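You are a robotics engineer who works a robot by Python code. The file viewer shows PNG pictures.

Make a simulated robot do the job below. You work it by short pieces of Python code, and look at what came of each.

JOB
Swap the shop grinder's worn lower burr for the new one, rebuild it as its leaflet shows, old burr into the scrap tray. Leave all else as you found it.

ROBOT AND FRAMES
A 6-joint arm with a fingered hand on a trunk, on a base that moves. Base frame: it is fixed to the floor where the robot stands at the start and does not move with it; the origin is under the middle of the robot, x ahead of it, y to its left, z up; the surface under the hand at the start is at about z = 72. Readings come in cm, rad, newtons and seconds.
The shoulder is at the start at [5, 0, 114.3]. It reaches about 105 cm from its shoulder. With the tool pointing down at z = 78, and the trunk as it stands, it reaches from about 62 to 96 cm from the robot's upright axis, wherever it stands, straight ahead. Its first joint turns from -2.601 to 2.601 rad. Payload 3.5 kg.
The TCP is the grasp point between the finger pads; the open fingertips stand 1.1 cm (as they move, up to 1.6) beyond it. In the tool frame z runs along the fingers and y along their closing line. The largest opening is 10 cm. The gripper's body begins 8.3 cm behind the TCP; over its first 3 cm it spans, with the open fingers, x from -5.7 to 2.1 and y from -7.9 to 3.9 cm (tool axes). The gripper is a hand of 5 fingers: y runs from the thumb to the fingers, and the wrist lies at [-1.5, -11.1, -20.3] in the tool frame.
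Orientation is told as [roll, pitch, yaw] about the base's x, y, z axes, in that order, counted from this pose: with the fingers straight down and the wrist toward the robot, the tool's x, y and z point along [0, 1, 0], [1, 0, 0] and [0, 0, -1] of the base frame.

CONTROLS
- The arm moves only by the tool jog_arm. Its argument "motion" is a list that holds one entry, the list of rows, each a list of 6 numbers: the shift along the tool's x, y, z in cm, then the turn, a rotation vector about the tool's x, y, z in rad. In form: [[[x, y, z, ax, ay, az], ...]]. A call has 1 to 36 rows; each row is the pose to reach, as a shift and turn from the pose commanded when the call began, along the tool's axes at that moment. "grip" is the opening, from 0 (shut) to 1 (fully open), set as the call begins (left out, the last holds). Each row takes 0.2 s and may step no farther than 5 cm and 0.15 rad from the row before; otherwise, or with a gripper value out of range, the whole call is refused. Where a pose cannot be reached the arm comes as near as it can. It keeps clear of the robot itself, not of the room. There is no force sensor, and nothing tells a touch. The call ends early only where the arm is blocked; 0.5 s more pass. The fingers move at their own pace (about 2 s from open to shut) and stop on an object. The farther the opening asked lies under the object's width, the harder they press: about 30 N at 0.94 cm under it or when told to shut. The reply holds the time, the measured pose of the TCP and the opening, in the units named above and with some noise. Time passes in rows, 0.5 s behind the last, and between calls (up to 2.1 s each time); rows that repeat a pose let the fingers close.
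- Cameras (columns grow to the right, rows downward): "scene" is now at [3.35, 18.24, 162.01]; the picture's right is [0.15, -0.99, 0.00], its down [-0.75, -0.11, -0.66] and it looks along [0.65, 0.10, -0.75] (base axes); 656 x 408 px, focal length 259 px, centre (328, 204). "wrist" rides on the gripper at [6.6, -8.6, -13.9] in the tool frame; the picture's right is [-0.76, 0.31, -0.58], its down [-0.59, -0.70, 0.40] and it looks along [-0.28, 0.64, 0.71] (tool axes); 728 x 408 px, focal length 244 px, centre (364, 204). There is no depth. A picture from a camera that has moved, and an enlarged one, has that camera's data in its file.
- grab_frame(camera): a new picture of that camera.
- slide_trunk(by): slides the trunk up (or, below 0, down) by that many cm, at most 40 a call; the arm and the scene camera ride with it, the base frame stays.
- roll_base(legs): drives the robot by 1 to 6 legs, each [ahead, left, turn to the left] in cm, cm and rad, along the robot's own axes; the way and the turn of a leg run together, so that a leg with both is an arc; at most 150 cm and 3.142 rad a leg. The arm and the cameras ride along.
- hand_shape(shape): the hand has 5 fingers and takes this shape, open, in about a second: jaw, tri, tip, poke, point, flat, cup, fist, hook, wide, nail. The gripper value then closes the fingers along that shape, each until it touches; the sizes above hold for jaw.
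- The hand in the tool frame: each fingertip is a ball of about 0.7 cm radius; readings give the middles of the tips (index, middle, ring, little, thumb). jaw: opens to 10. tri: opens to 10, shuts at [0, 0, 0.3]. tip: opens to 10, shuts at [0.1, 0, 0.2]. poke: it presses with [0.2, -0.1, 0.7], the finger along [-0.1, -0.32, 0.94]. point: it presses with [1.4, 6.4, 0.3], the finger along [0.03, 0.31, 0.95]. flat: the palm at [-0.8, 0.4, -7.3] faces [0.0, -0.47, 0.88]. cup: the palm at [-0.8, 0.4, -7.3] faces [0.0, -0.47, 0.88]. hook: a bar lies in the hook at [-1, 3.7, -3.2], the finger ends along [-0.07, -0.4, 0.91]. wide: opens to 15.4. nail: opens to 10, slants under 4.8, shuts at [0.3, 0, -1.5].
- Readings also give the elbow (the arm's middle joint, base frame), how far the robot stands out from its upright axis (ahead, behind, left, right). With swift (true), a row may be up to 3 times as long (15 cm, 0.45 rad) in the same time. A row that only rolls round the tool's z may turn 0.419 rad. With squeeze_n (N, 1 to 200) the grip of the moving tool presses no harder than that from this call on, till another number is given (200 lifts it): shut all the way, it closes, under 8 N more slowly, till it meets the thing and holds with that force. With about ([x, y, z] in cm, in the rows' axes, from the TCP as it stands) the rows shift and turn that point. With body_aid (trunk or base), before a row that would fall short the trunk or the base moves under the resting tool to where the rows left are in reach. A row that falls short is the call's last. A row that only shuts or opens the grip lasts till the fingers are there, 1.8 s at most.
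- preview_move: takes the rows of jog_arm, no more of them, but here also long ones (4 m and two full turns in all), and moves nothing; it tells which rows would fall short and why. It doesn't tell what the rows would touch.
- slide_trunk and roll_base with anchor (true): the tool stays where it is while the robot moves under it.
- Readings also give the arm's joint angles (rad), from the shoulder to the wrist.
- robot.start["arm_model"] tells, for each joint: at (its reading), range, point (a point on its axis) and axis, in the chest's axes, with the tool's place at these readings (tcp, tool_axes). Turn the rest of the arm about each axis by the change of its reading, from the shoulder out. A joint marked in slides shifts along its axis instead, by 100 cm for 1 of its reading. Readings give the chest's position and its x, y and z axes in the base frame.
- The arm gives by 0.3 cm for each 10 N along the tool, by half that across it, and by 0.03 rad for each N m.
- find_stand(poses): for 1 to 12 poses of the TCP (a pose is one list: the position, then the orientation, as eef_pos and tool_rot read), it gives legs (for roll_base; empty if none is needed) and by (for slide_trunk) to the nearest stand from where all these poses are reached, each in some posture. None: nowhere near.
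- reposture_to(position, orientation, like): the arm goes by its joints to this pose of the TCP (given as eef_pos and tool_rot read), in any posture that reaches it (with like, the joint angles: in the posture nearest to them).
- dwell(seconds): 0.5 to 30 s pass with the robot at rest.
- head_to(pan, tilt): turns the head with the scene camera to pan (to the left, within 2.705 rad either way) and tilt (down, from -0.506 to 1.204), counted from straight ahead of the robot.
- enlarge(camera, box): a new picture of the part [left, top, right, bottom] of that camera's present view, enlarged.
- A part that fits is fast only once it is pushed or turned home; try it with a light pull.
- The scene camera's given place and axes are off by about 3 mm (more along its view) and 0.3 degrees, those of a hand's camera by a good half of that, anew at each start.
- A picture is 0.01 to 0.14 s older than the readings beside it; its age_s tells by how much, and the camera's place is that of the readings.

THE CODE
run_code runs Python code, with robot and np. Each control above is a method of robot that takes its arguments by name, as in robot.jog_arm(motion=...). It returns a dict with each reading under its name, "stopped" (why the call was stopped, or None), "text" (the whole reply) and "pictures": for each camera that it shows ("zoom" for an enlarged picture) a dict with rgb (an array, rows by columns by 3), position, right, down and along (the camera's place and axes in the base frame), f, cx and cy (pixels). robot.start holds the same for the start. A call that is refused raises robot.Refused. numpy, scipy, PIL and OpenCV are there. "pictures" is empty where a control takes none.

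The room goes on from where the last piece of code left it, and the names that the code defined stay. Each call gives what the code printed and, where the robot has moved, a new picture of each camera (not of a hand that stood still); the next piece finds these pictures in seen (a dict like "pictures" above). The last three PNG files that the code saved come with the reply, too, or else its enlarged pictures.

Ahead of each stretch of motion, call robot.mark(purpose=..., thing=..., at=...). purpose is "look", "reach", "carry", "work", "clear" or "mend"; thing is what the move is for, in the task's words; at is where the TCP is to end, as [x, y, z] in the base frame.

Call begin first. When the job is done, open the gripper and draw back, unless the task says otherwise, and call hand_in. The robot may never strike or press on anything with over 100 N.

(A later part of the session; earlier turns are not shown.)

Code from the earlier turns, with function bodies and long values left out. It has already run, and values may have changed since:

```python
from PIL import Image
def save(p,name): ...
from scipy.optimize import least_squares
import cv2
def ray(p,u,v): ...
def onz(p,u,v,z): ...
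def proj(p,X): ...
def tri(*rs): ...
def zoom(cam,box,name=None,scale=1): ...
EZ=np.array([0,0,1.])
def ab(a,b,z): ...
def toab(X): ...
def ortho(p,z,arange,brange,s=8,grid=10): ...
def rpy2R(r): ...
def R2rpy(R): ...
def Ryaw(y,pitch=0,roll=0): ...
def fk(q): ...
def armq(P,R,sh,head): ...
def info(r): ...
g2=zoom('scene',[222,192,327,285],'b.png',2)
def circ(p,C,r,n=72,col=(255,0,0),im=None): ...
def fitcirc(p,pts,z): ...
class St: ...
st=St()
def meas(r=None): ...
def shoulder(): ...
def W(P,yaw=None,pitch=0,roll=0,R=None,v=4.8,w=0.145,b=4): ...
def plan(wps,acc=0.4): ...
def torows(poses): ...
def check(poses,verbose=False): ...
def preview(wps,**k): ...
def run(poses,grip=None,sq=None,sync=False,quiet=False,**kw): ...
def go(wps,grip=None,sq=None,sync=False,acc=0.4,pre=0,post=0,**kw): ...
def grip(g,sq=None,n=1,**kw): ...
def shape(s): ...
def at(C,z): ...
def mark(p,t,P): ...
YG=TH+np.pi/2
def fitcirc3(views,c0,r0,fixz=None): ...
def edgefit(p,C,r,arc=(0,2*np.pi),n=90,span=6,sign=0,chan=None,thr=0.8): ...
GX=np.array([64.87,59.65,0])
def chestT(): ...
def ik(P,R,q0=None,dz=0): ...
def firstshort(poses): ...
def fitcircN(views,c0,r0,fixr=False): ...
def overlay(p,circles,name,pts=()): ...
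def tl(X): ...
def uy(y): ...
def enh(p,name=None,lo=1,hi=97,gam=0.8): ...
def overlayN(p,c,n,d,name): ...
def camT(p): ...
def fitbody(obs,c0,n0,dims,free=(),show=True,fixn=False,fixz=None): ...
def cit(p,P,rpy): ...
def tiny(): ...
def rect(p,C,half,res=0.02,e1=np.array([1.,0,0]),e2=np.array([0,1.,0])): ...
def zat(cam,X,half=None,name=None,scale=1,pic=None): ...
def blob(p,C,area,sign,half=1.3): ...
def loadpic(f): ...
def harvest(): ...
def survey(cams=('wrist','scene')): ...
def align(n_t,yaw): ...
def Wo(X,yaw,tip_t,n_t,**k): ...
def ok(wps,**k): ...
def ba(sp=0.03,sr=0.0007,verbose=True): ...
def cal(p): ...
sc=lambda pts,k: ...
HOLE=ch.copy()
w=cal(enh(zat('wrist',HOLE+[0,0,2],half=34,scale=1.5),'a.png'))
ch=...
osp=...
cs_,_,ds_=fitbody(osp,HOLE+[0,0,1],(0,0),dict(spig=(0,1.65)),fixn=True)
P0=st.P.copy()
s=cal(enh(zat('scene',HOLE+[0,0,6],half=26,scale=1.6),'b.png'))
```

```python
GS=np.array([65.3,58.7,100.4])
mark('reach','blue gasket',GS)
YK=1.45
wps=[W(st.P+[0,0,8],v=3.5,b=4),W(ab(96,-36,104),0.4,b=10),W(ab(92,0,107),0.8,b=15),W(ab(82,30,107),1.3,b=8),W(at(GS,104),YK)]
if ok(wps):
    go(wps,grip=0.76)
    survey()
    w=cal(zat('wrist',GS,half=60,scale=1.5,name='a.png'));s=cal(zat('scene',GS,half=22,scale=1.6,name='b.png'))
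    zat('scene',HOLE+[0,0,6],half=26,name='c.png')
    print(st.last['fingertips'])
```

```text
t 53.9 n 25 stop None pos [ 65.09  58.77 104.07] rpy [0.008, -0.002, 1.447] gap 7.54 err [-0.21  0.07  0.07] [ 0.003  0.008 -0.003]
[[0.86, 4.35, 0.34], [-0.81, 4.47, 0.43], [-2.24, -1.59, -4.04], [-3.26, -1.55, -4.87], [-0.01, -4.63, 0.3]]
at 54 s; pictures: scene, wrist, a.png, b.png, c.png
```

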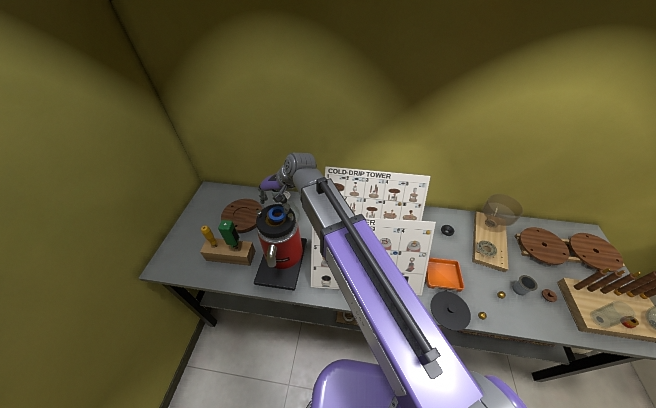

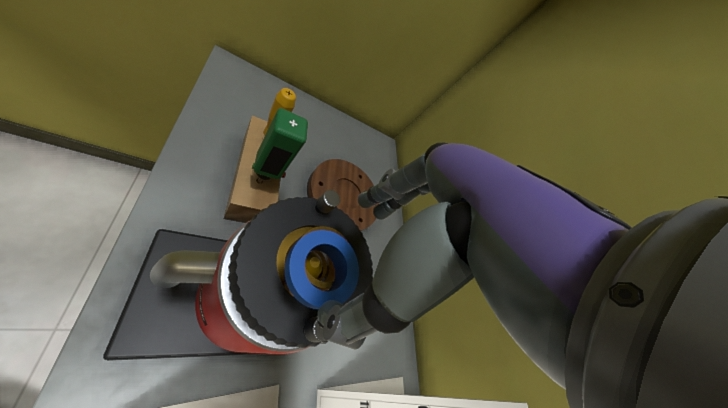

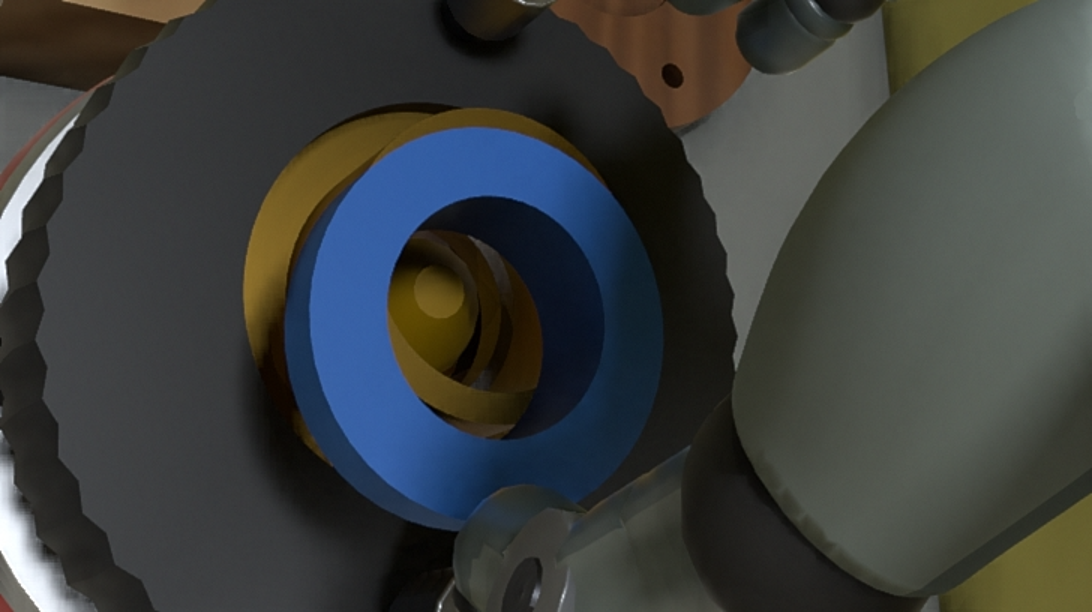

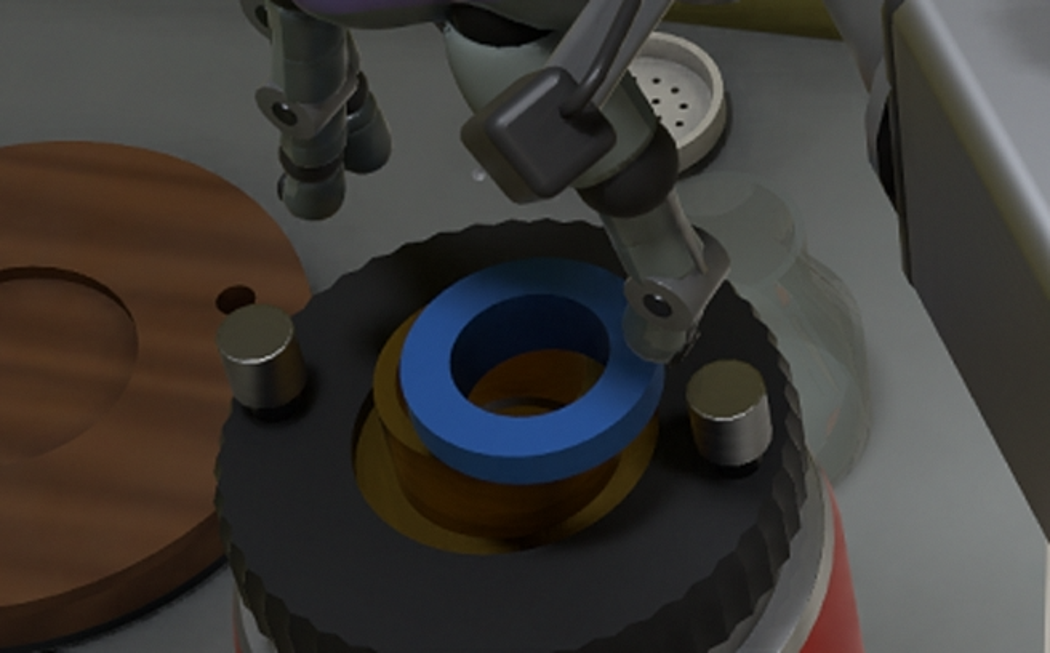

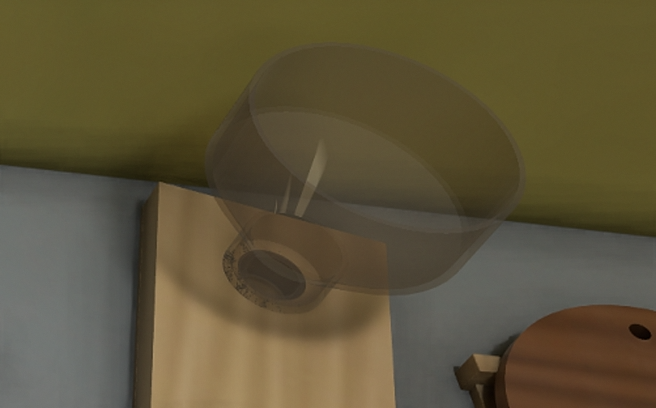

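```python
ba();w=cal(w);s=cal(s)
og=[(w,'o',[(310,310),(335,215),(400,150),(475,127),(570,157),(640,240),(663,335),(635,440),(345,430),(410,500)]),(s,'o',[(401,370),(425,308),(480,272),(550,258),(425,425),(510,456),(600,432)]),
    (w,'i',[(388,305),(420,225),(490,195),(570,232),(604,325),(570,408),(503,440),(425,400)]),(s,'i',[(450,365),(480,312),(545,293),(597,312),(609,345),(580,394),(515,417),(465,400)]),
    (w,'b',[(286,320),(305,415),(360,490),(440,528)]),(s,'b',[(440,460),(515,485),(600,462),(650,420)]),
    (w,'ib',[(440,230),(505,260),(543,350),(530,405)]),(s,'ib',[(480,383),(520,357),(560,349),(598,359)])]
cg,ng,GD=fitbody(og,GS,(0,0),dict(o=(0,2.85),i=(0,1.7),b=(1,2.85),ib=(1.8,1.7)),free=[('o',1),('i',1),('b',0),('b',1),('ib',0),('ib',1)])
cn,_,ND=fitbody([(w,'o',[(480,107),(560,135),(420,120),(375,160)]),(s,'o',[(374,385),(390,335),(415,310),(385,425),(420,455)])],at(GX,99),(0,0),dict(o=(0,2.7)),fixn=True)
cc,_,CD=fitbody([(w,'i',[(244,290),(270,190),(340,122),(410,102),(262,380),(300,440)]),(s,'i',[(351,450),(365,400),(385,518),(440,548),(500,554),(600,520),(650,460)])],at(GX,96.4),(0,0),dict(i=(0,3.4)),free=[('i',1)],fixn=True)
print(tri(ray(w,438,291),(np.array([*cc[:2],0]),EZ)))
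tiny()
```

```text
cost 11.4 nobs 76
scene [ 0.108  0.116 -0.33 ] [4.374 0.001 1.035] sd [0.173 0.173 0.182] [1.322 1.488 1.462]
wrist [ 0.121  0.128 -0.085] [-0.441 -0.572 -1.105] sd [0.134 0.136 0.182] [1.487 1.478 1.778]
{'d1': [76.15, 94.66, 74.69], 'd2': [67.53, 86.12, 74.19], 'd3': [79.59, 82.67, 74.64], 'g': [56.58, 75.79, 94.64], 'h1': [102.03, -23.09, 74.77], 'h2': [99.01, -23.19, 74.79], 'h3': [96.02, -23.31, 74.79], 'r1': [119.84, -37.53, 75.03], 'r2': [107.62, -34.37, 75.14], 'y': [53.55, 83.95, 91.65]}
c [ 64.465  57.876 101.159] n [-0.007  0.013  1.   ] {'o': [0.0, 2.9], 'i': [0.0, 1.8], 'b': [1.03, 2.9], 'ib': [2.12, 1.86]} res 0.018 0.054
c [64.924 59.584 99.144] n [-0. -0.  1.] {'o': [0.0, 2.7]} res 0.016 0.042
c [64.932 59.512 96.983] n [ 0. -0.  1.] {'i': [0.0, 3.62]} res 0.011 0.032
(array([64.919, 59.523, 96.745]), [0.01737997221517806, 0.01737997221520844])
at 54 s; pictures: t.png
```

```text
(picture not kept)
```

```python
GX=np.array([64.92,59.55,0])
def off():
    """measured minus commanded position, in free air"""
    return meas()[0]-st.P
go(W(at(cg,101.05)-off()*[1,1,1],YK,v=2))
grip(0,sq=12,n=2)
print(st.last['fingertips'])
PG=ab(64,62,0)
mark('carry','blue gasket',at(PG,74))
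wps=[W(st.P+[0,0,3],v=2,b=2),W(ab(66,52,101),YG,b=8),W(at(PG,90),YG,b=8),W(at(PG,77),YG,b=1),W(at(PG,75),YG,v=1.5)]
if ok(wps):
    go(wps);print(st.last['fingertips'])
    survey()
    w=cal(zat('wrist',st.P,half=70,scale=1.5,name='a.png'));s=cal(zat('scene',st.P,half=30,scale=1.6,name='b.png'))
    sg=cal(zat('scene',at(GX,97),half=26,name='c.png',scale=2))
```

```text
t 54.8 n 3 stop None pos [ 64.53  57.82 101.04] rpy [0.008, -0.002, 1.447] gap 7.54 err [-0.145  0.014  0.06 ] [ 0.003  0.008 -0.003]
t 56.8 n 2 stop None pos [ 64.52  57.82 101.07] rpy [0.008, 0.0, 1.447] gap 5.08 err [-0.155  0.014  0.09 ] [ 0.001  0.008 -0.003]
[[0.95, 3.16, 0.36], [-0.92, 3.16, 0.43], [-2.29, -1.67, -4.49], [-3.26, -1.7, -5.46], [-0.01, -3.38, 0.26]]
t 60.2 n 14 stop None pos [45.04 76.92 75.1 ] rpy [0.001, -0.005, 1.842] gap 4.85 err [-0.089  0.086  0.1  ] [0.005 0.002 0.001]
[[0.88, 3.1, 0.35], [-0.92, 3.16, 0.43], [-2.24, -1.92, -5.4], [-3.21, -1.77, -6.28], [-0.01, -3.38, 0.26]]
at 60 s; pictures: scene, wrist, a.png, b.png, c.png
```

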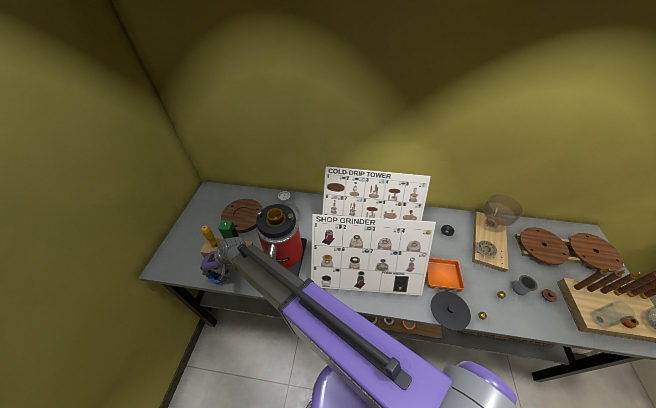

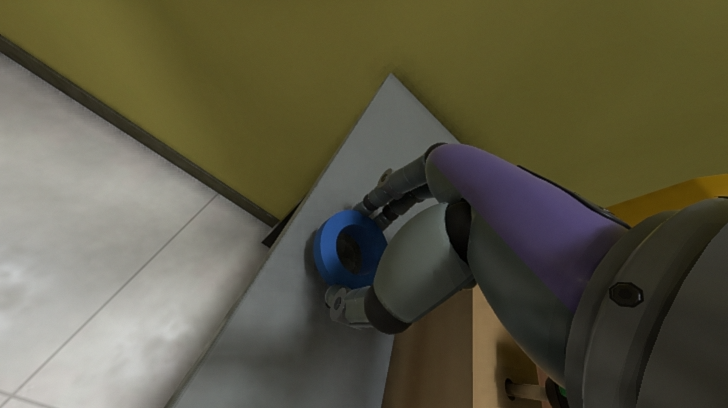

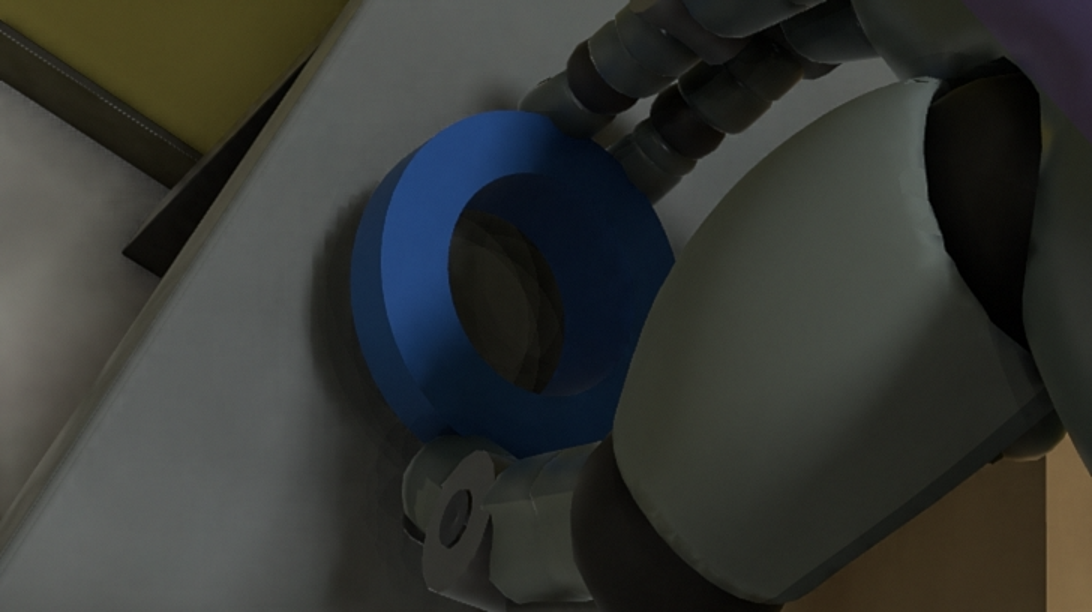

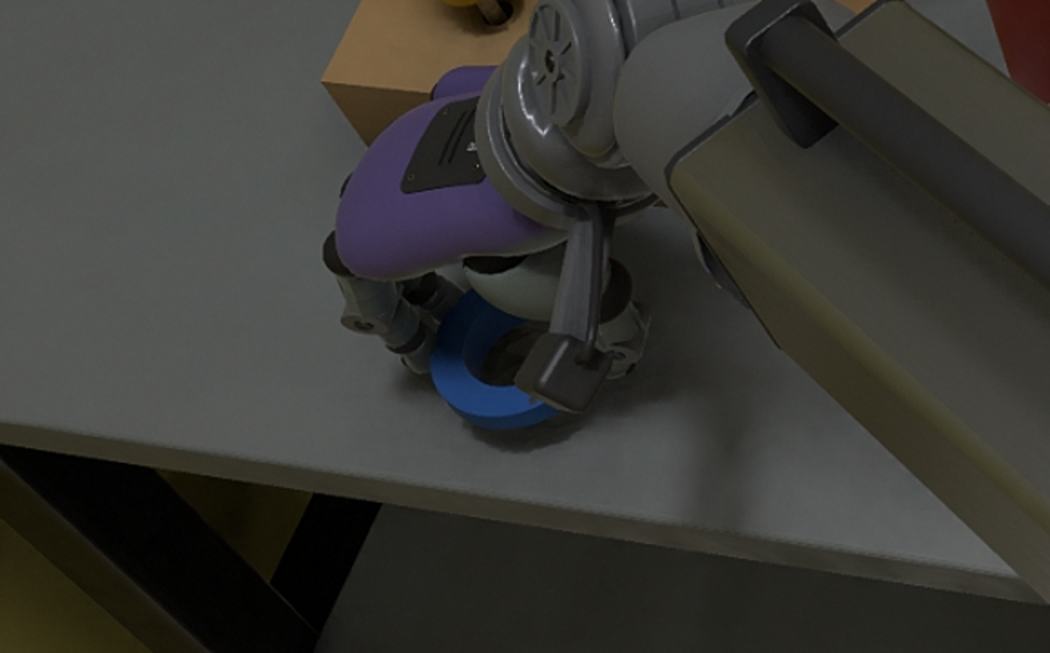

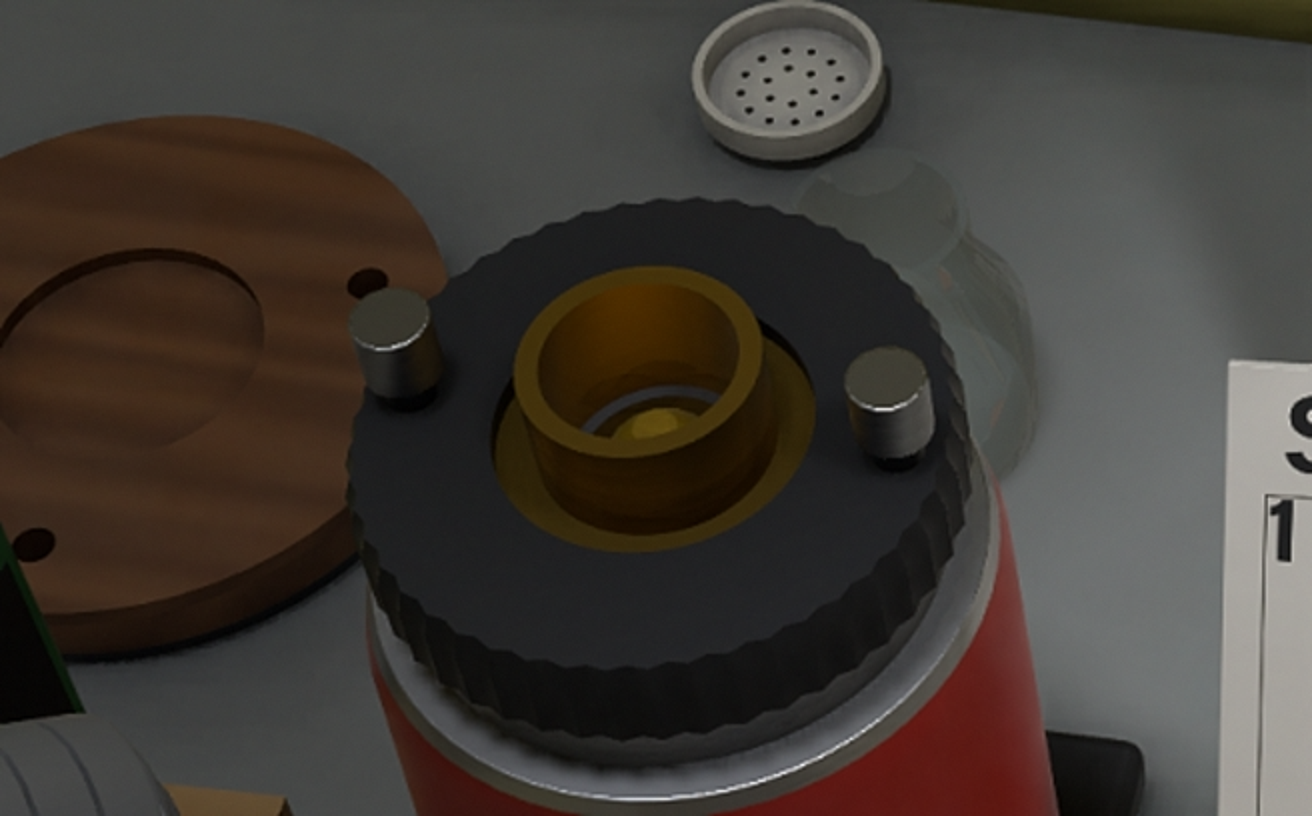

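```python
go(W(at(PG,74.1),v=0.6))
GAS_PLACE=(st.P.copy(),st.R.copy())
mark('clear','blue gasket',at(PG,80))
grip(0.72)
pL=onz(sg,391,318,99.1);pR=onz(sg,887,376,99.1);print(pL,pR,(pL+pR)/2,np.linalg.norm(pL-pR)/2)
RP=np.linalg.norm(pL-pR)/2;th0=np.arctan2(*(pR-pL)[1::-1]);print(th0)
def peg(th,z,r=None): return at(GX+(r or RP)*uy(th),z)
mark('reach','collar peg',peg(th0,98.3))
wps=[W(at(PG,90),YG,b=8),W(ab(66,54,102),1.5,b=8),W(peg(th0,103),th0+np.pi/2+0.15,b=2),W(peg(th0,101.5),th0+np.pi/2)]
ps=plan(wps)
if ok(wps):
    # the fingers close a little only once they are over the gasket
    go(wps)
    survey()
    w=cal(zat('wrist',peg(th0,98),half=45,scale=1.5,name='a.png'));s=cal(zat('scene',at(GX,98),half=26,scale=1.6,name='b.png'))
```

```text
t 61.0 n 2 stop None pos [45.03 77.01 74.24] rpy [0.001, -0.005, 1.842] gap 4.85 err [-0.099  0.176  0.14 ] [0.005 0.002 0.001]
t 62.6 n 1 stop None pos [45.   76.98 74.23] rpy [0.001, -0.005, 1.842] gap 7.22 err [-0.129  0.146  0.13 ] [0.005 0.002 0.001]
[63.705 65.229 99.1  ] [66.79  54.384 99.1  ] [65.247 59.807 99.1  ] 5.637682236240006
-1.2937360796893693
t 66.3 n 17 stop None pos [ 66.6   54.07 101.66] rpy [0.002, 0.003, 0.274] gap 7.22 err [ 0.138 -0.057  0.16 ] [ 0.001  0.003 -0.003]
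at 66 s; pictures: scene, wrist, t.png, a.png, b.png
```

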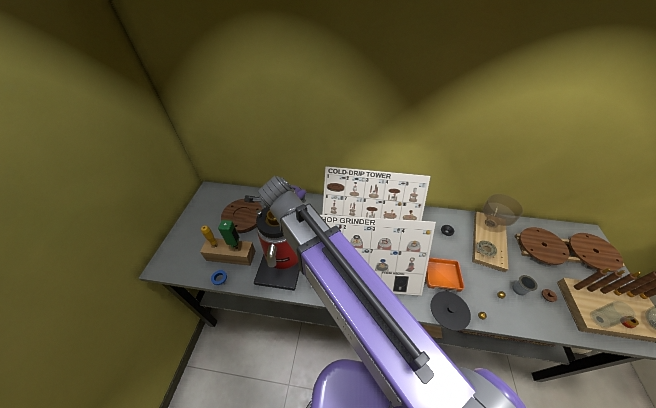

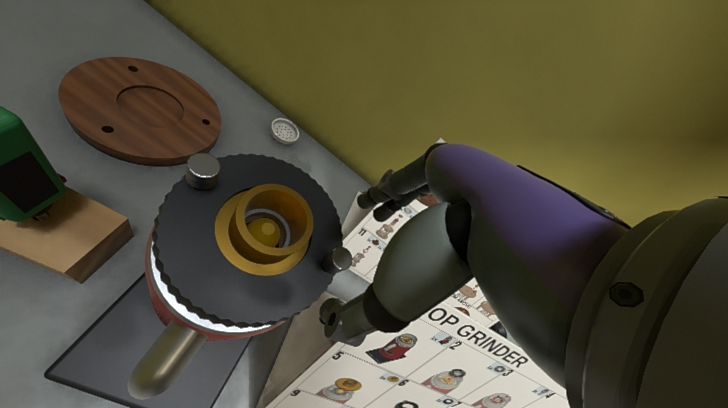

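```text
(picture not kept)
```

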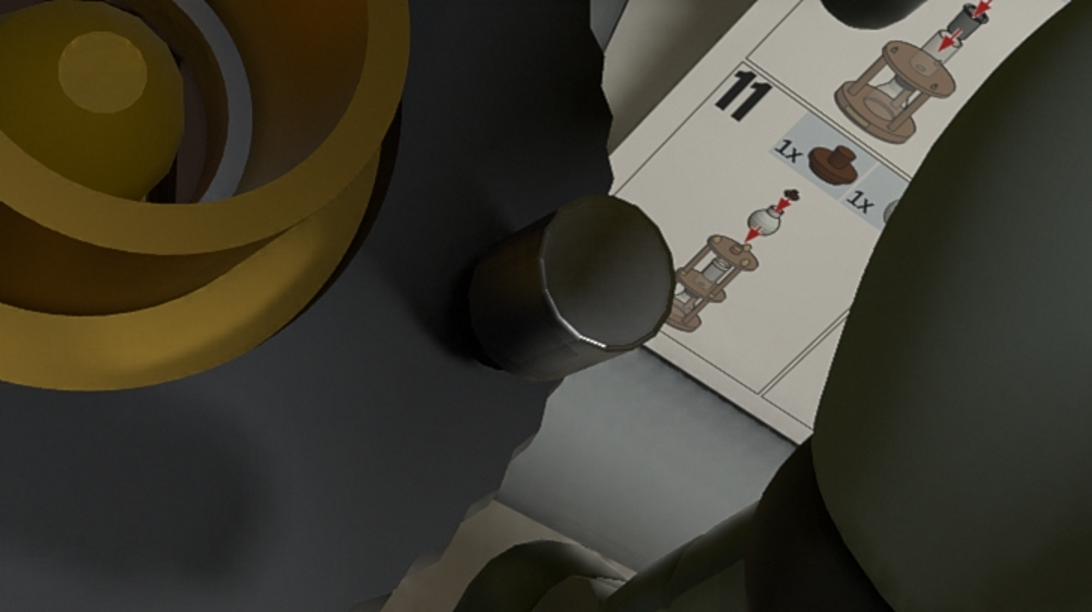

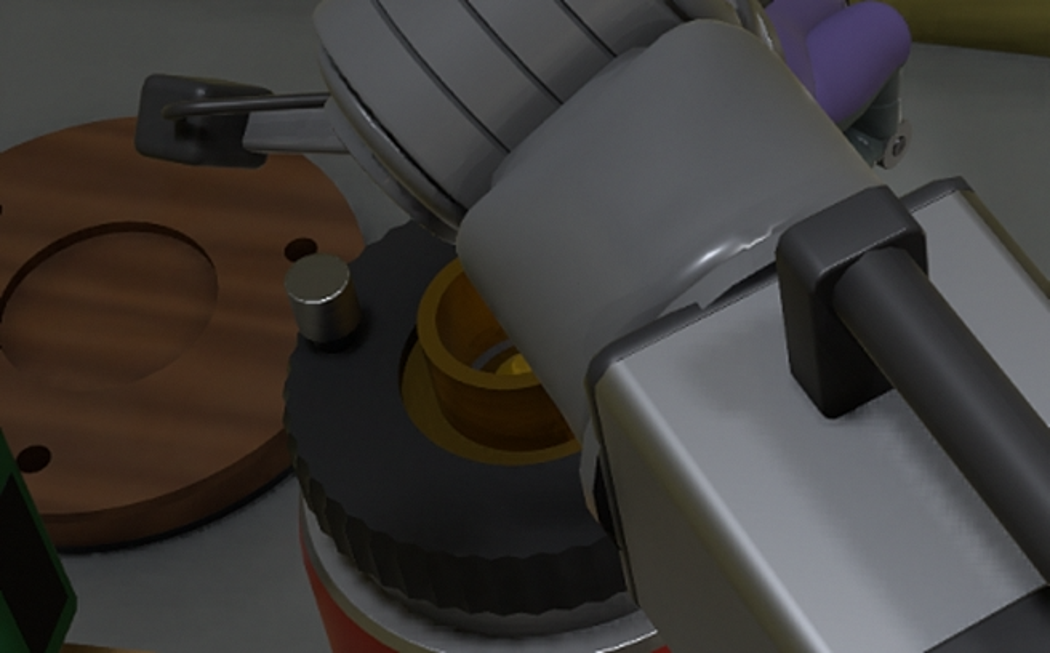

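```python
print(tri(ray(w,607,272),ray(sg,887,376)))
pR=onz(sg,887,376,99.65);pL=onz(sg,391,318,99.65);print(pL,pR,(pL+pR)/2,np.linalg.norm(pL-pR)/2, onz(w,607,272,99.65));RP=5.6
OFF=off()
go(W(peg(th0,98.75)-OFF,th0+np.pi/2,v=1.2),grip=0.35)
grip(0,sq=20,n=2);print(st.last['fingertips'])
w0=cal(zat('wrist',at(GX,97),half=100,scale=1.5,name='a.png'))
mark('work','collar',peg(th0+np.pi,99))
ths=th0+np.array([.03,.08,.14,.21,.28,.33,.35])
run([(peg(t,98.75)-OFF,Ryaw(t+np.pi/2)) for t in ths]);print(st.last['fingertips'])
w=cal(zat('wrist',at(GX,97),half=100,scale=1.5,name='b.png'))
```

```text
(array([66.329, 54.057, 99.744]), [0.03092499666922666, 0.03092499666923333])
[63.368 64.87  99.65 ] [66.428 54.11  99.65 ] [64.898 59.49  99.65 ] 5.5929985040036465 [66.351 54.039 99.65 ]
t 67.6 n 4 stop None pos [66.29 54.33 98.72] rpy [0.0, 0.004, 0.278] gap 3.87 err [-0.024  0.109  0.13 ] [-0.001  0.004  0.001]
t 69.6 n 2 stop None pos [66.28 54.4  98.71] rpy [0.0, 0.004, 0.278] gap 1.01 err [-0.034  0.179  0.12 ] [-0.001  0.004  0.001]
[[0.74, 1.01, 0.33], [-0.89, 1.28, 0.4], [-2.3, -1.82, -4.53], [-3.21, -1.71, -5.34], [0.03, -1.34, 0.26]]
t 71.3 n 7 stop None pos [68.15 55.15 98.77] rpy [-0.001, 0.001, 0.629] gap 1.08 err [0.082 0.077 0.18 ] [-0.001  0.     0.002]
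[[0.94, 0.93, 0.2], [-0.77, 1.17, 0.29], [-2.33, -1.89, -5.57], [-3.16, -1.74, -6.28], [0.12, -1.2, 0.32]]
at 71 s; pictures: scene, wrist, a.png, b.png
```

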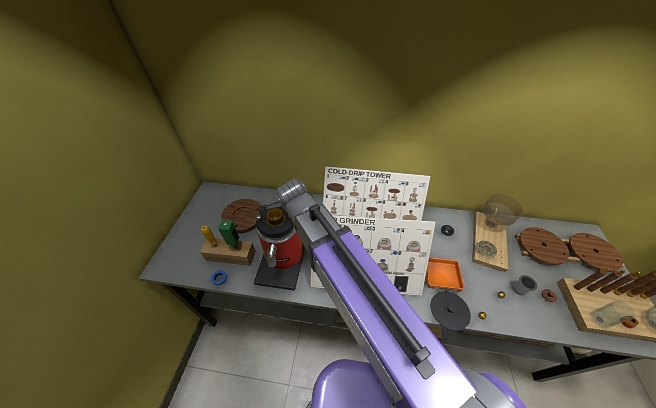

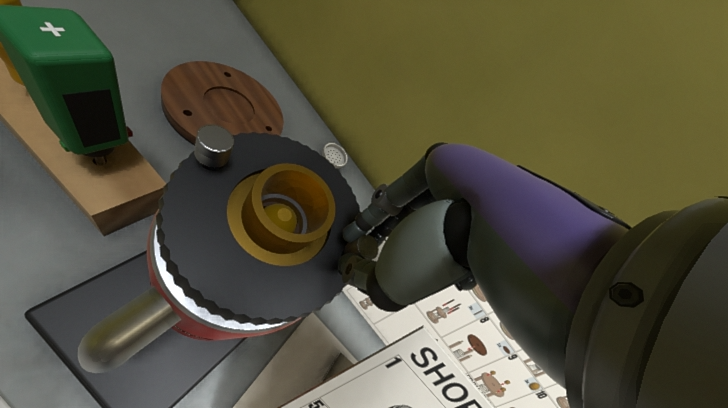

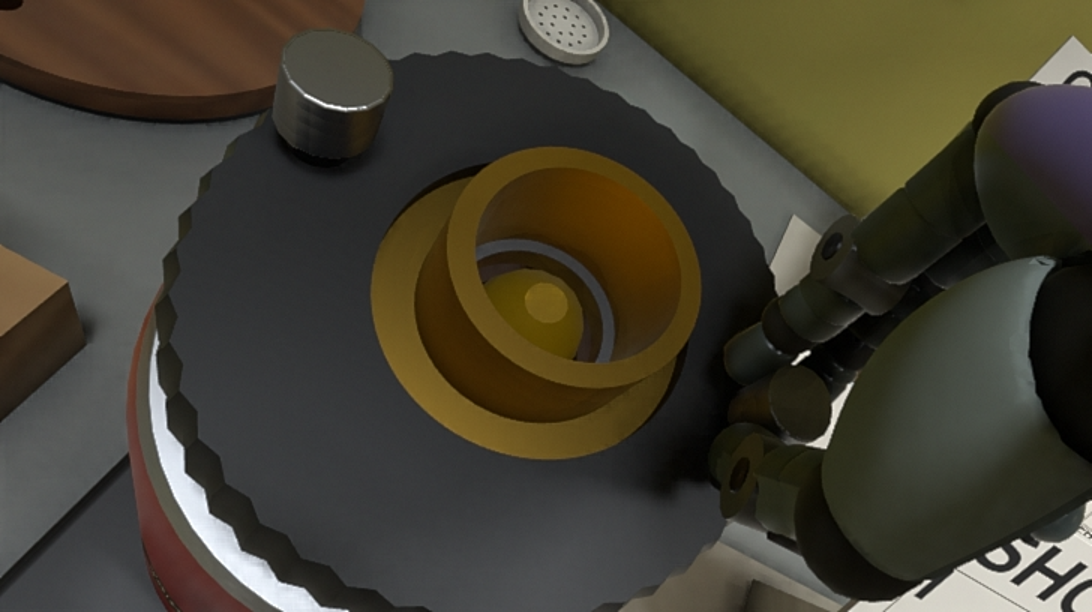

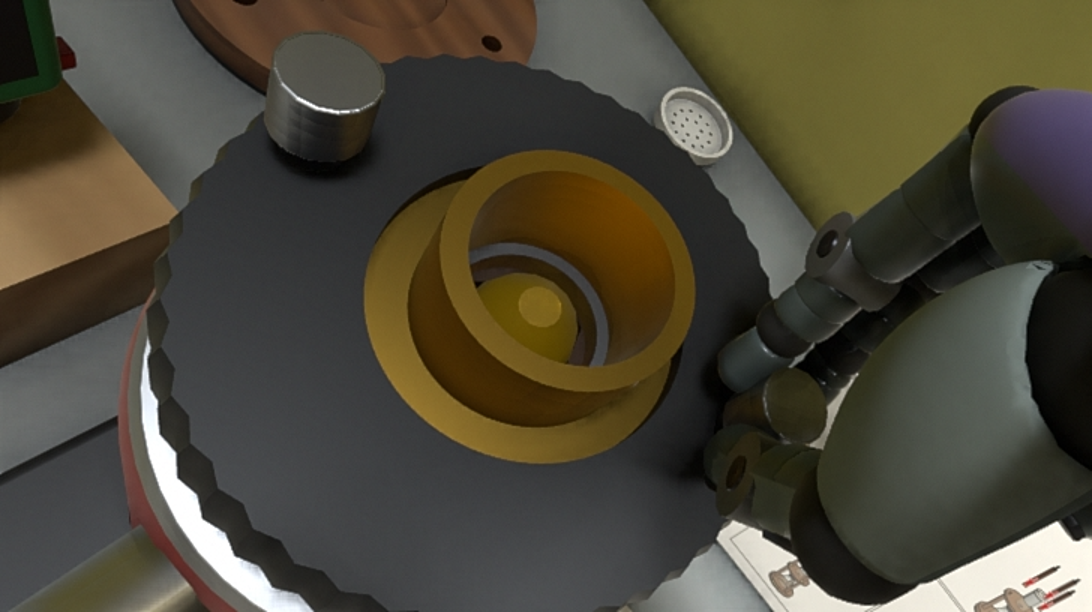

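```python
def autocirc(p,C,r,arc=(0,2*np.pi),span=(14,5,3),fixr=True,fixz=None,thr=1.5,verbose=False,sign=0):
    C=np.array(C,float)
    for sp in span:
        pts=edgefit(p,C,r,arc,n=120,span=sp,thr=thr,sign=sign)
        def res(x):
            z=x[2] if fixz is None else fixz;rr=r if fixr else x[3]
            return [np.linalg.norm(onz(p,u,v,z)[:2]-x[:2])-rr for u,v in pts]+[(x[2]-C[2])*1e-3,(x[3]-r)*1e-3]
        s_=least_squares(res,[*C,r],loss='cauchy',f_scale=.015);C=s_.x[:3].copy()
        if fixz is not None: C[2]=fixz
        if not fixr: r=s_.x[3]
    return C,r,len(pts),float(np.median(np.abs(s_.fun)))
def collarz(p):
    a=autocirc(p,at(GX,99.14),2.7,fixz=99.14,fixr=False)
    cam=np.arctan2(*(p['position']-a[0])[1::-1])
    pts=edgefit(p,at(a[0],collarz.z),3.62,(cam-1.5,cam+1.5),n=80,span=10,thr=3)
    s_=least_squares(lambda x:[np.linalg.norm(onz(p,u,v,x[0])[:2]-a[0][:2])-3.62 for u,v in pts],[collarz.z],loss='cauchy',f_scale=.02)
    collarz.z=s_.x[0];print('neck',a,'collar z %.3f'%s_.x[0],len(pts),np.median(np.abs(s_.fun)));return s_.x[0]
collarz.z=96.98
collarz(w0);collarz(w)
def crank(t0,t1,z0,z1,y0,y1,step=0.42,acc=0.12,**k):
    # trapezoid in angle
    L=abs(t1-t0);T=L/step+step/acc if L>step**2/acc else 2*np.sqrt(L/acc);n=int(np.ceil(T));vm=min(step,np.sqrt(L*acc));ta=vm/acc
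    def s(t): return .5*acc*t*t if t<ta else (L-.5*acc*(T-t)**2 if t>T-ta else .5*acc*ta*ta+vm*(t-ta))
    f=[s(T*(i+1)/n)/L for i in range(n)]
    return [(peg(t0+(t1-t0)*u,z0+(z1-z0)*u)-OFF,Ryaw(y0+(y1-y0)*u)) for u in f]
TC=th0+.35
run(crank(TC,th0+1.7,98.75,98.8,TC+np.pi/2,1.3,step=.2,acc=.08),sq=10);TC=th0+1.7;print(st.last['fingertips'])
w=cal(zat('wrist',at(GX,97),half=100,scale=1.5,name='a.png'));collarz(w)
s=cal(zat('scene',at(GX,90),half=45,scale=1.5,name='b.png'))
```

```text
neck (array([65.121, 59.455, 99.14 ]), np.float64(2.768956695320528), 120, 0.001430952912400807) collar z 96.637 80 0.015252502812075353
neck (array([64.94 , 59.475, 99.14 ]), np.float64(2.7246101671568335), 117, 0.0040528427329480365) collar z 96.893 80 0.003501627369886462
t 73.8 n 10 stop None pos [70.05 61.73 98.81] rpy [0.0, 0.0, 1.299] gap 1.09 err [ 0.124 -0.09   0.17 ] [ 0.     0.    -0.001]
[[0.82, 1.06, 0.37], [-0.88, 1.06, 0.44], [-2.33, -1.89, -5.57], [-3.16, -1.74, -6.28], [-0.29, -1.49, 0.27]]
neck (array([64.942, 59.459, 99.14 ]), np.float64(2.7332714748228573), 119, 0.0030134432869495242) collar z 96.716 80 0.010954565177072606
at 74 s; pictures: scene, wrist, a.png, b.png
```

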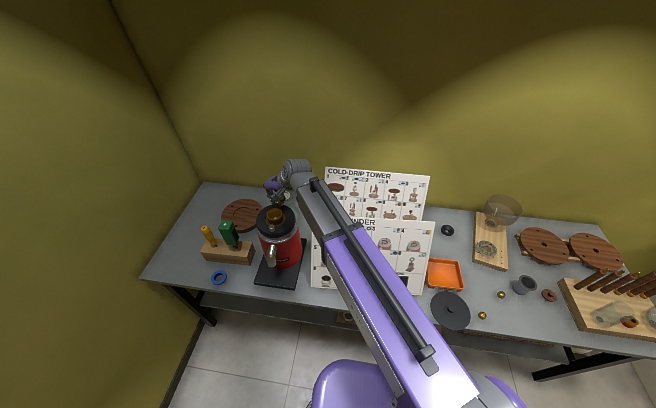

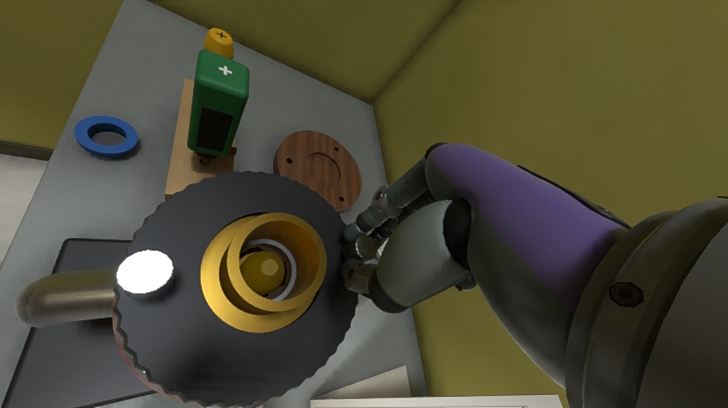

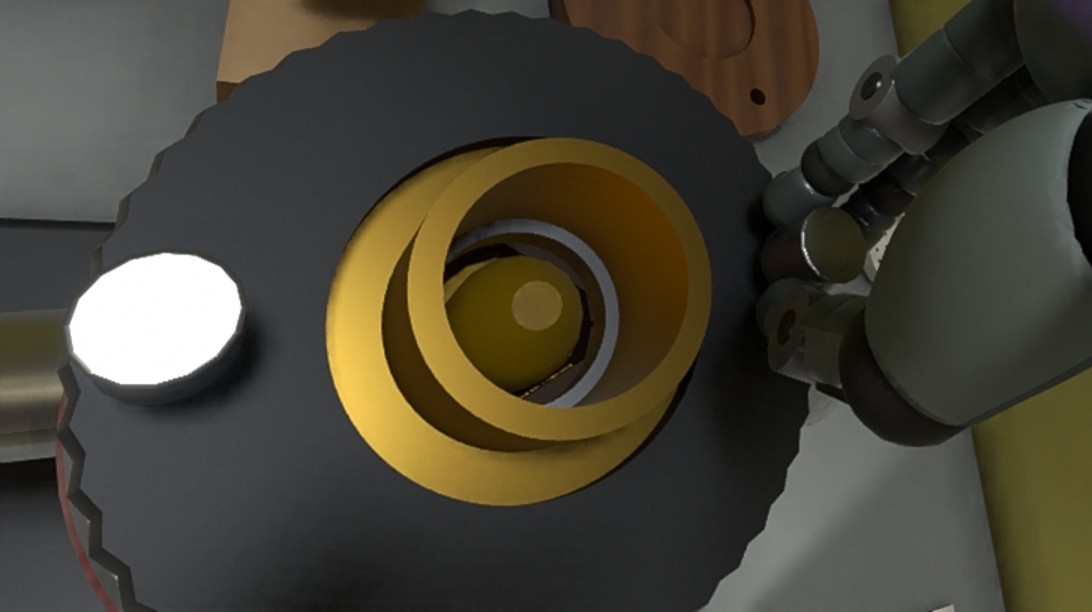

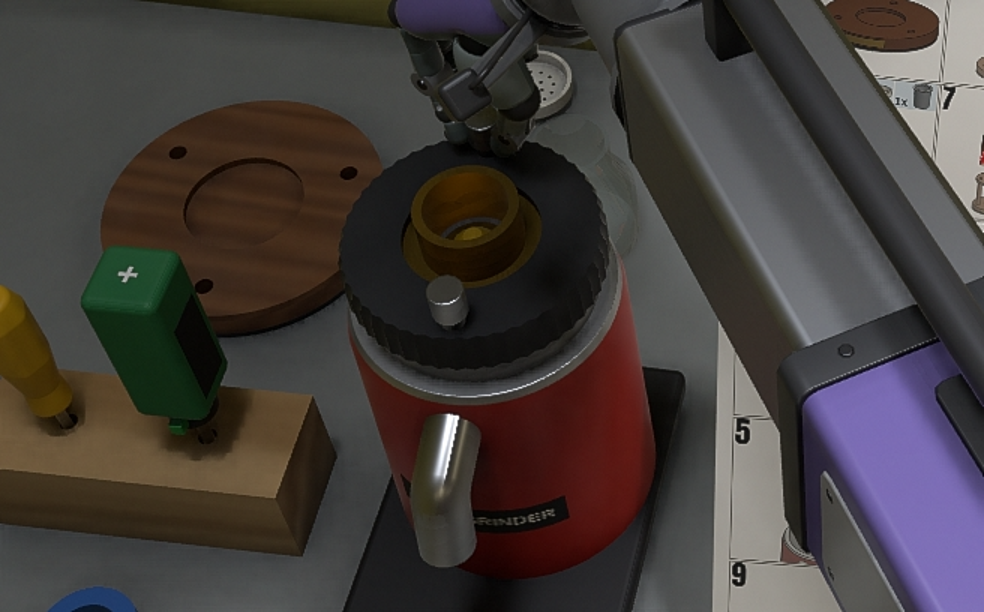

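```python
def collarz(p):
    a=autocirc(p,at(GX,99.14),2.7,fixr=True)
    cam=np.arctan2(*(p['position']-a[0])[1::-1])
    pts=edgefit(p,at(a[0],a[0][2]+collarz.z),3.6,(cam-1.6,cam+1.6),n=80,span=14,thr=3)
    s_=least_squares(lambda x:[np.linalg.norm(onz(p,u,v,x[0])[:2]-a[0][:2])-3.6 for u,v in pts],[97],loss='cauchy',f_scale=.02)
    collarz.z=s_.x[0]-a[0][2];print('neck',a[0],'collar rel z %.3f'%collarz.z,len(pts),'%.3f'%np.median(np.abs(s_.fun)));return collarz.z
collarz.z=-2.2
collarz(w0);collarz(w)
run(crank(TC,th0+2*np.pi,98.8,98.95,1.3,1.3,step=.4),sq=10);TC=th0+2*np.pi;print(st.last['fingertips'])
w=cal(zat('wrist',at(GX,97),half=100,scale=1.5,name='a.png'));collarz(w)
s=cal(zat('scene',at(GX,94),half=28,scale=1.5,name='b.png'))
```

```text
neck [64.9   59.422 99.481] collar rel z -2.202 80 0.005
neck [64.9   59.404 99.305] collar rel z -2.153 80 0.011
t 77.3 n 15 stop None pos [66.29 54.23 98.82] rpy [0.004, -0.001, 1.298] gap 0.0 err [-0.024  0.009  0.03 ] [ 0.002  0.004 -0.002]
[[0.78, 0.47, 0.24], [-0.86, 0.74, 0.52], [-2.33, -1.89, -5.57], [-3.16, -1.74, -6.28], [-0.23, 0.17, 0.01]]
neck [64.986 59.395 99.318] collar rel z -2.026 58 0.044
at 77 s; pictures: scene, wrist, a.png, b.png
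```

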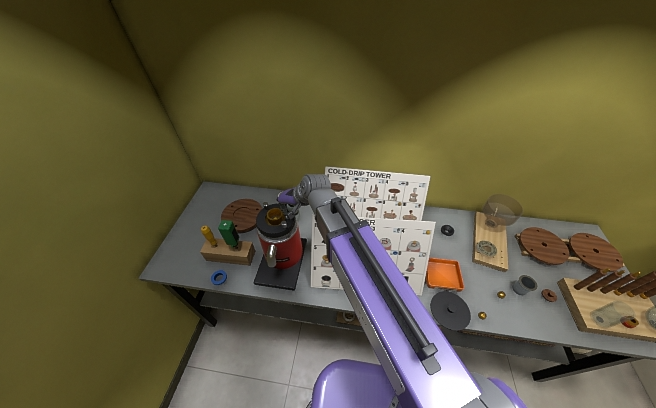

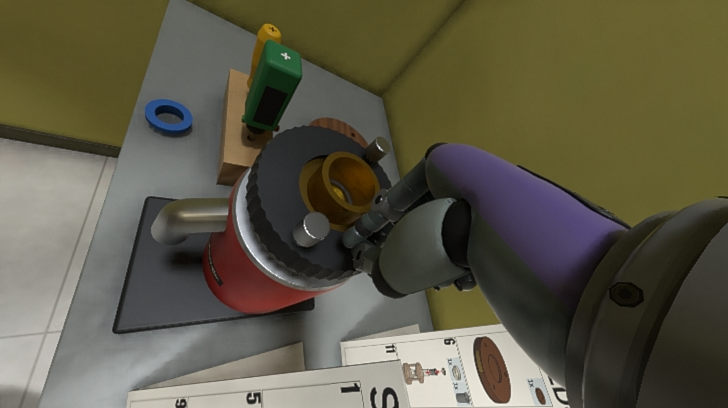

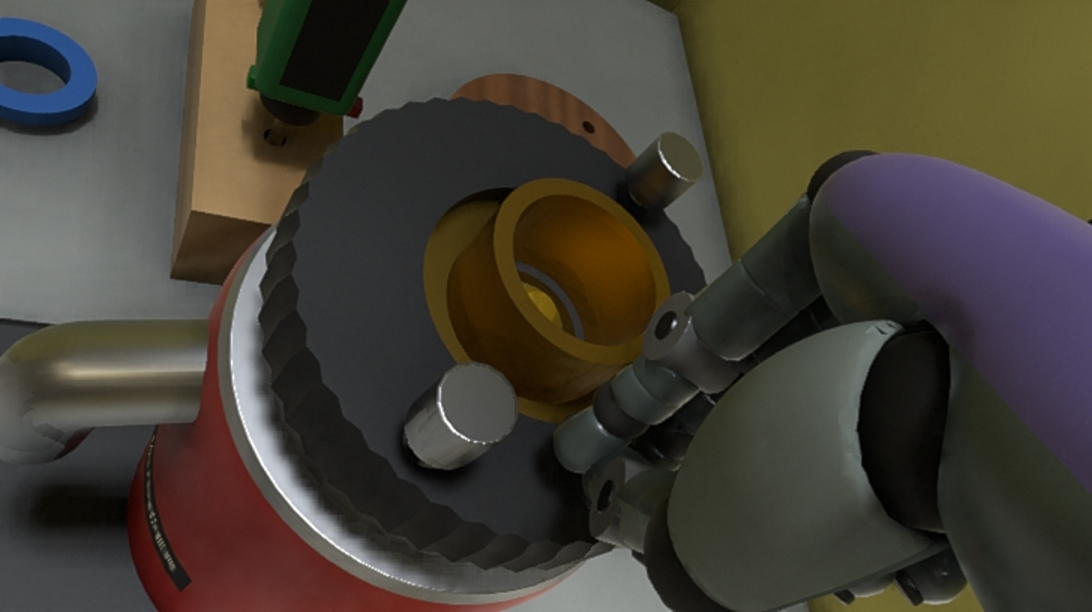

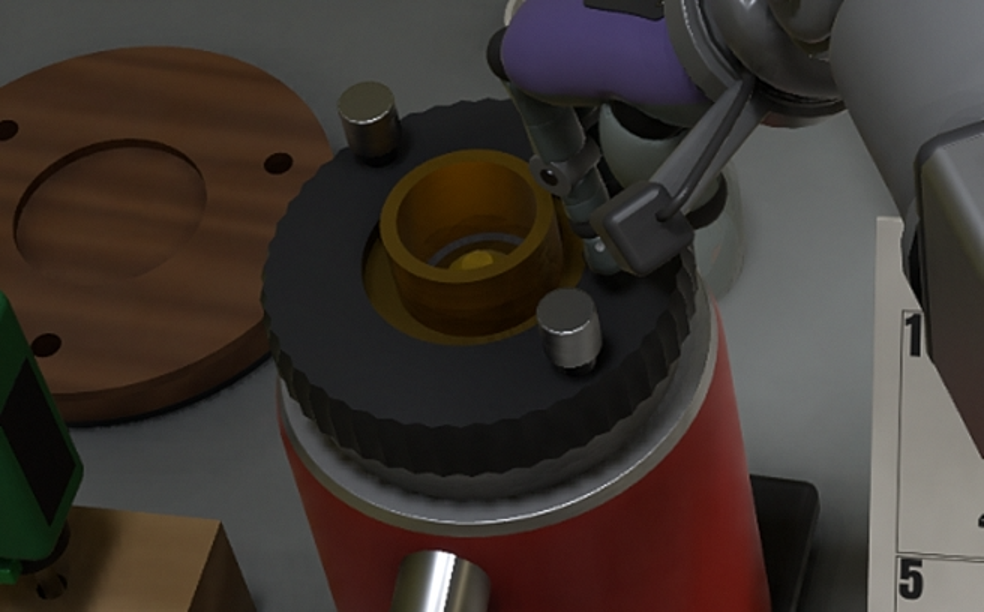

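```python
pA,e=tri(ray(w,477,403),ray(s,566,312));pB,e2=tri(ray(w,680,156),ray(s,367,103));print(pA,e,pB,e2,(pA+pB)/2,np.linalg.norm(pA-pB)/2)
thA=np.arctan2(*(pA-pB)[1::-1]);print('peg angle',thA,'turned',(thA-th0)%(2*np.pi))
s2=cal(zat('scene',at(GX,84),half=48,scale=1.5,name='b.png'))
print('base corners then',[onz(cal(g2),*uv,73.7)[:2] for uv in [(440,735),(820,783),(930,338)]])
im=s2['rgb'].copy()
for uv in [(440,735),(820,783),(930,338)]:
    u,v=proj(s2,onz(cal(g2),*uv,73.7));cv2.drawMarker(im,(int(u),int(v)),(0,255,0),cv2.MARKER_CROSS,12,1)
Image.fromarray(im).save('b.png')
enh(zat('wrist',pA-[0,0,1.5],half=34,scale=1),'a.png');
```

```text
[62.79  54.607 99.382] [0.017972543558777494, 0.017972543558741155] [67.231 64.611 99.844] [0.033106740593173714, 0.03310674059317759] [65.01  59.609 99.613] 5.477365605324484
peg angle -1.9886026615566683 turned 5.588318725312288
base corners then [array([48.503, 63.228]), array([53.162, 47.734]), array([74.845, 53.929])]
at 77 s; pictures: b.png, a.png
```

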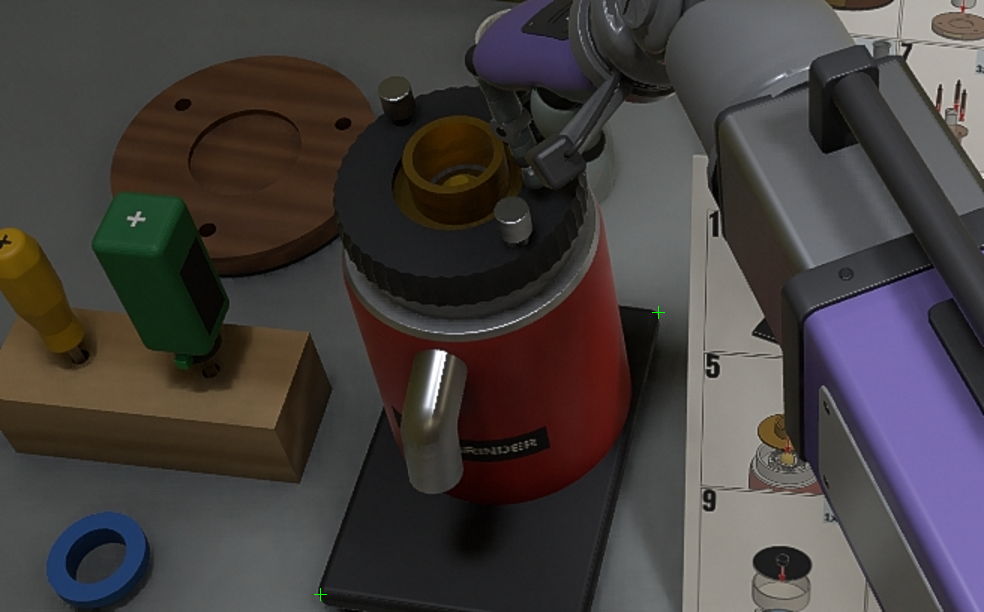

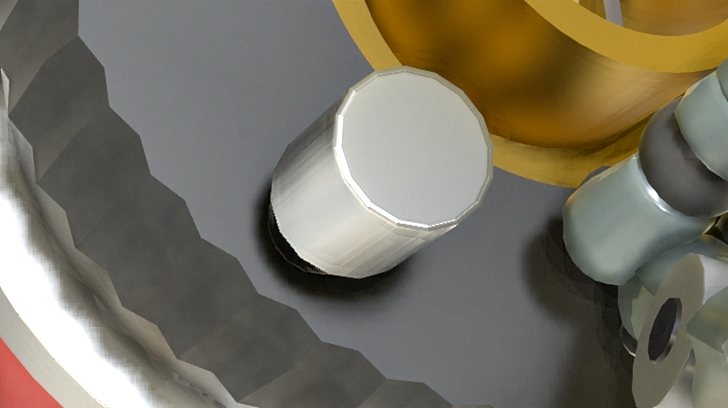

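```python
mark('mend','collar peg',peg(thA,98.9))
OFF=np.array([0.03,0.03,0.08])
grip(0.33)
go(W(peg(thA,98.9)-OFF,1.3,v=1.5))
grip(0,sq=200,n=2);print(st.last['fingertips'])
mark('work','collar',peg(thA+2.4,99))
RP=5.65
run(crank(thA,thA+2.4,98.9,98.98,1.3,1.3,step=.28,acc=.07));TC=thA+2.4;print(st.last['fingertips'])
w=cal(zat('wrist',at(GX,97),half=100,scale=1,name='a.png'));collarz(w)
```

```text
t 78.9 n 1 stop None pos [66.23 54.16 98.88] rpy [0.002, -0.001, 1.298] gap 3.3 err [-0.084 -0.061  0.09 ] [ 0.002  0.002 -0.002]
t 80.2 n 4 stop None pos [62.46 54.35 98.95] rpy [0.002, -0.003, 1.298] gap 3.55 err [-0.158 -0.052  0.13 ] [ 0.003  0.001 -0.002]
t 82.2 n 2 stop None pos [62.48 54.33 98.73] rpy [0.003, 0.0, 1.3] gap 1.27 err [-0.138 -0.072 -0.09 ] [0.001 0.003 0.   ]
[[0.77, 1.18, 0.27], [-1.13, 1.0, 0.34], [-2.3, -1.71, -4.35], [-3.23, -1.68, -5.24], [0.03, -1.22, 0.25]]
t 85.1 n 13 stop None pos [69.61 61.61 98.59] rpy [0.019, -0.008, 1.29] gap 0.03 err [-0.459 -0.169 -0.31 ] [ 0.013  0.016 -0.01 ]
[[0.53, -0.94, -0.5], [-0.71, 0.79, 0.38], [-2.31, -1.98, -5.5], [-3.21, -1.73, -6.25], [-2.06, -0.17, -0.36]]
neck [64.881 59.532 99.298] collar rel z -2.351 80 0.064
at 85 s; pictures: scene, wrist, a.png
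```

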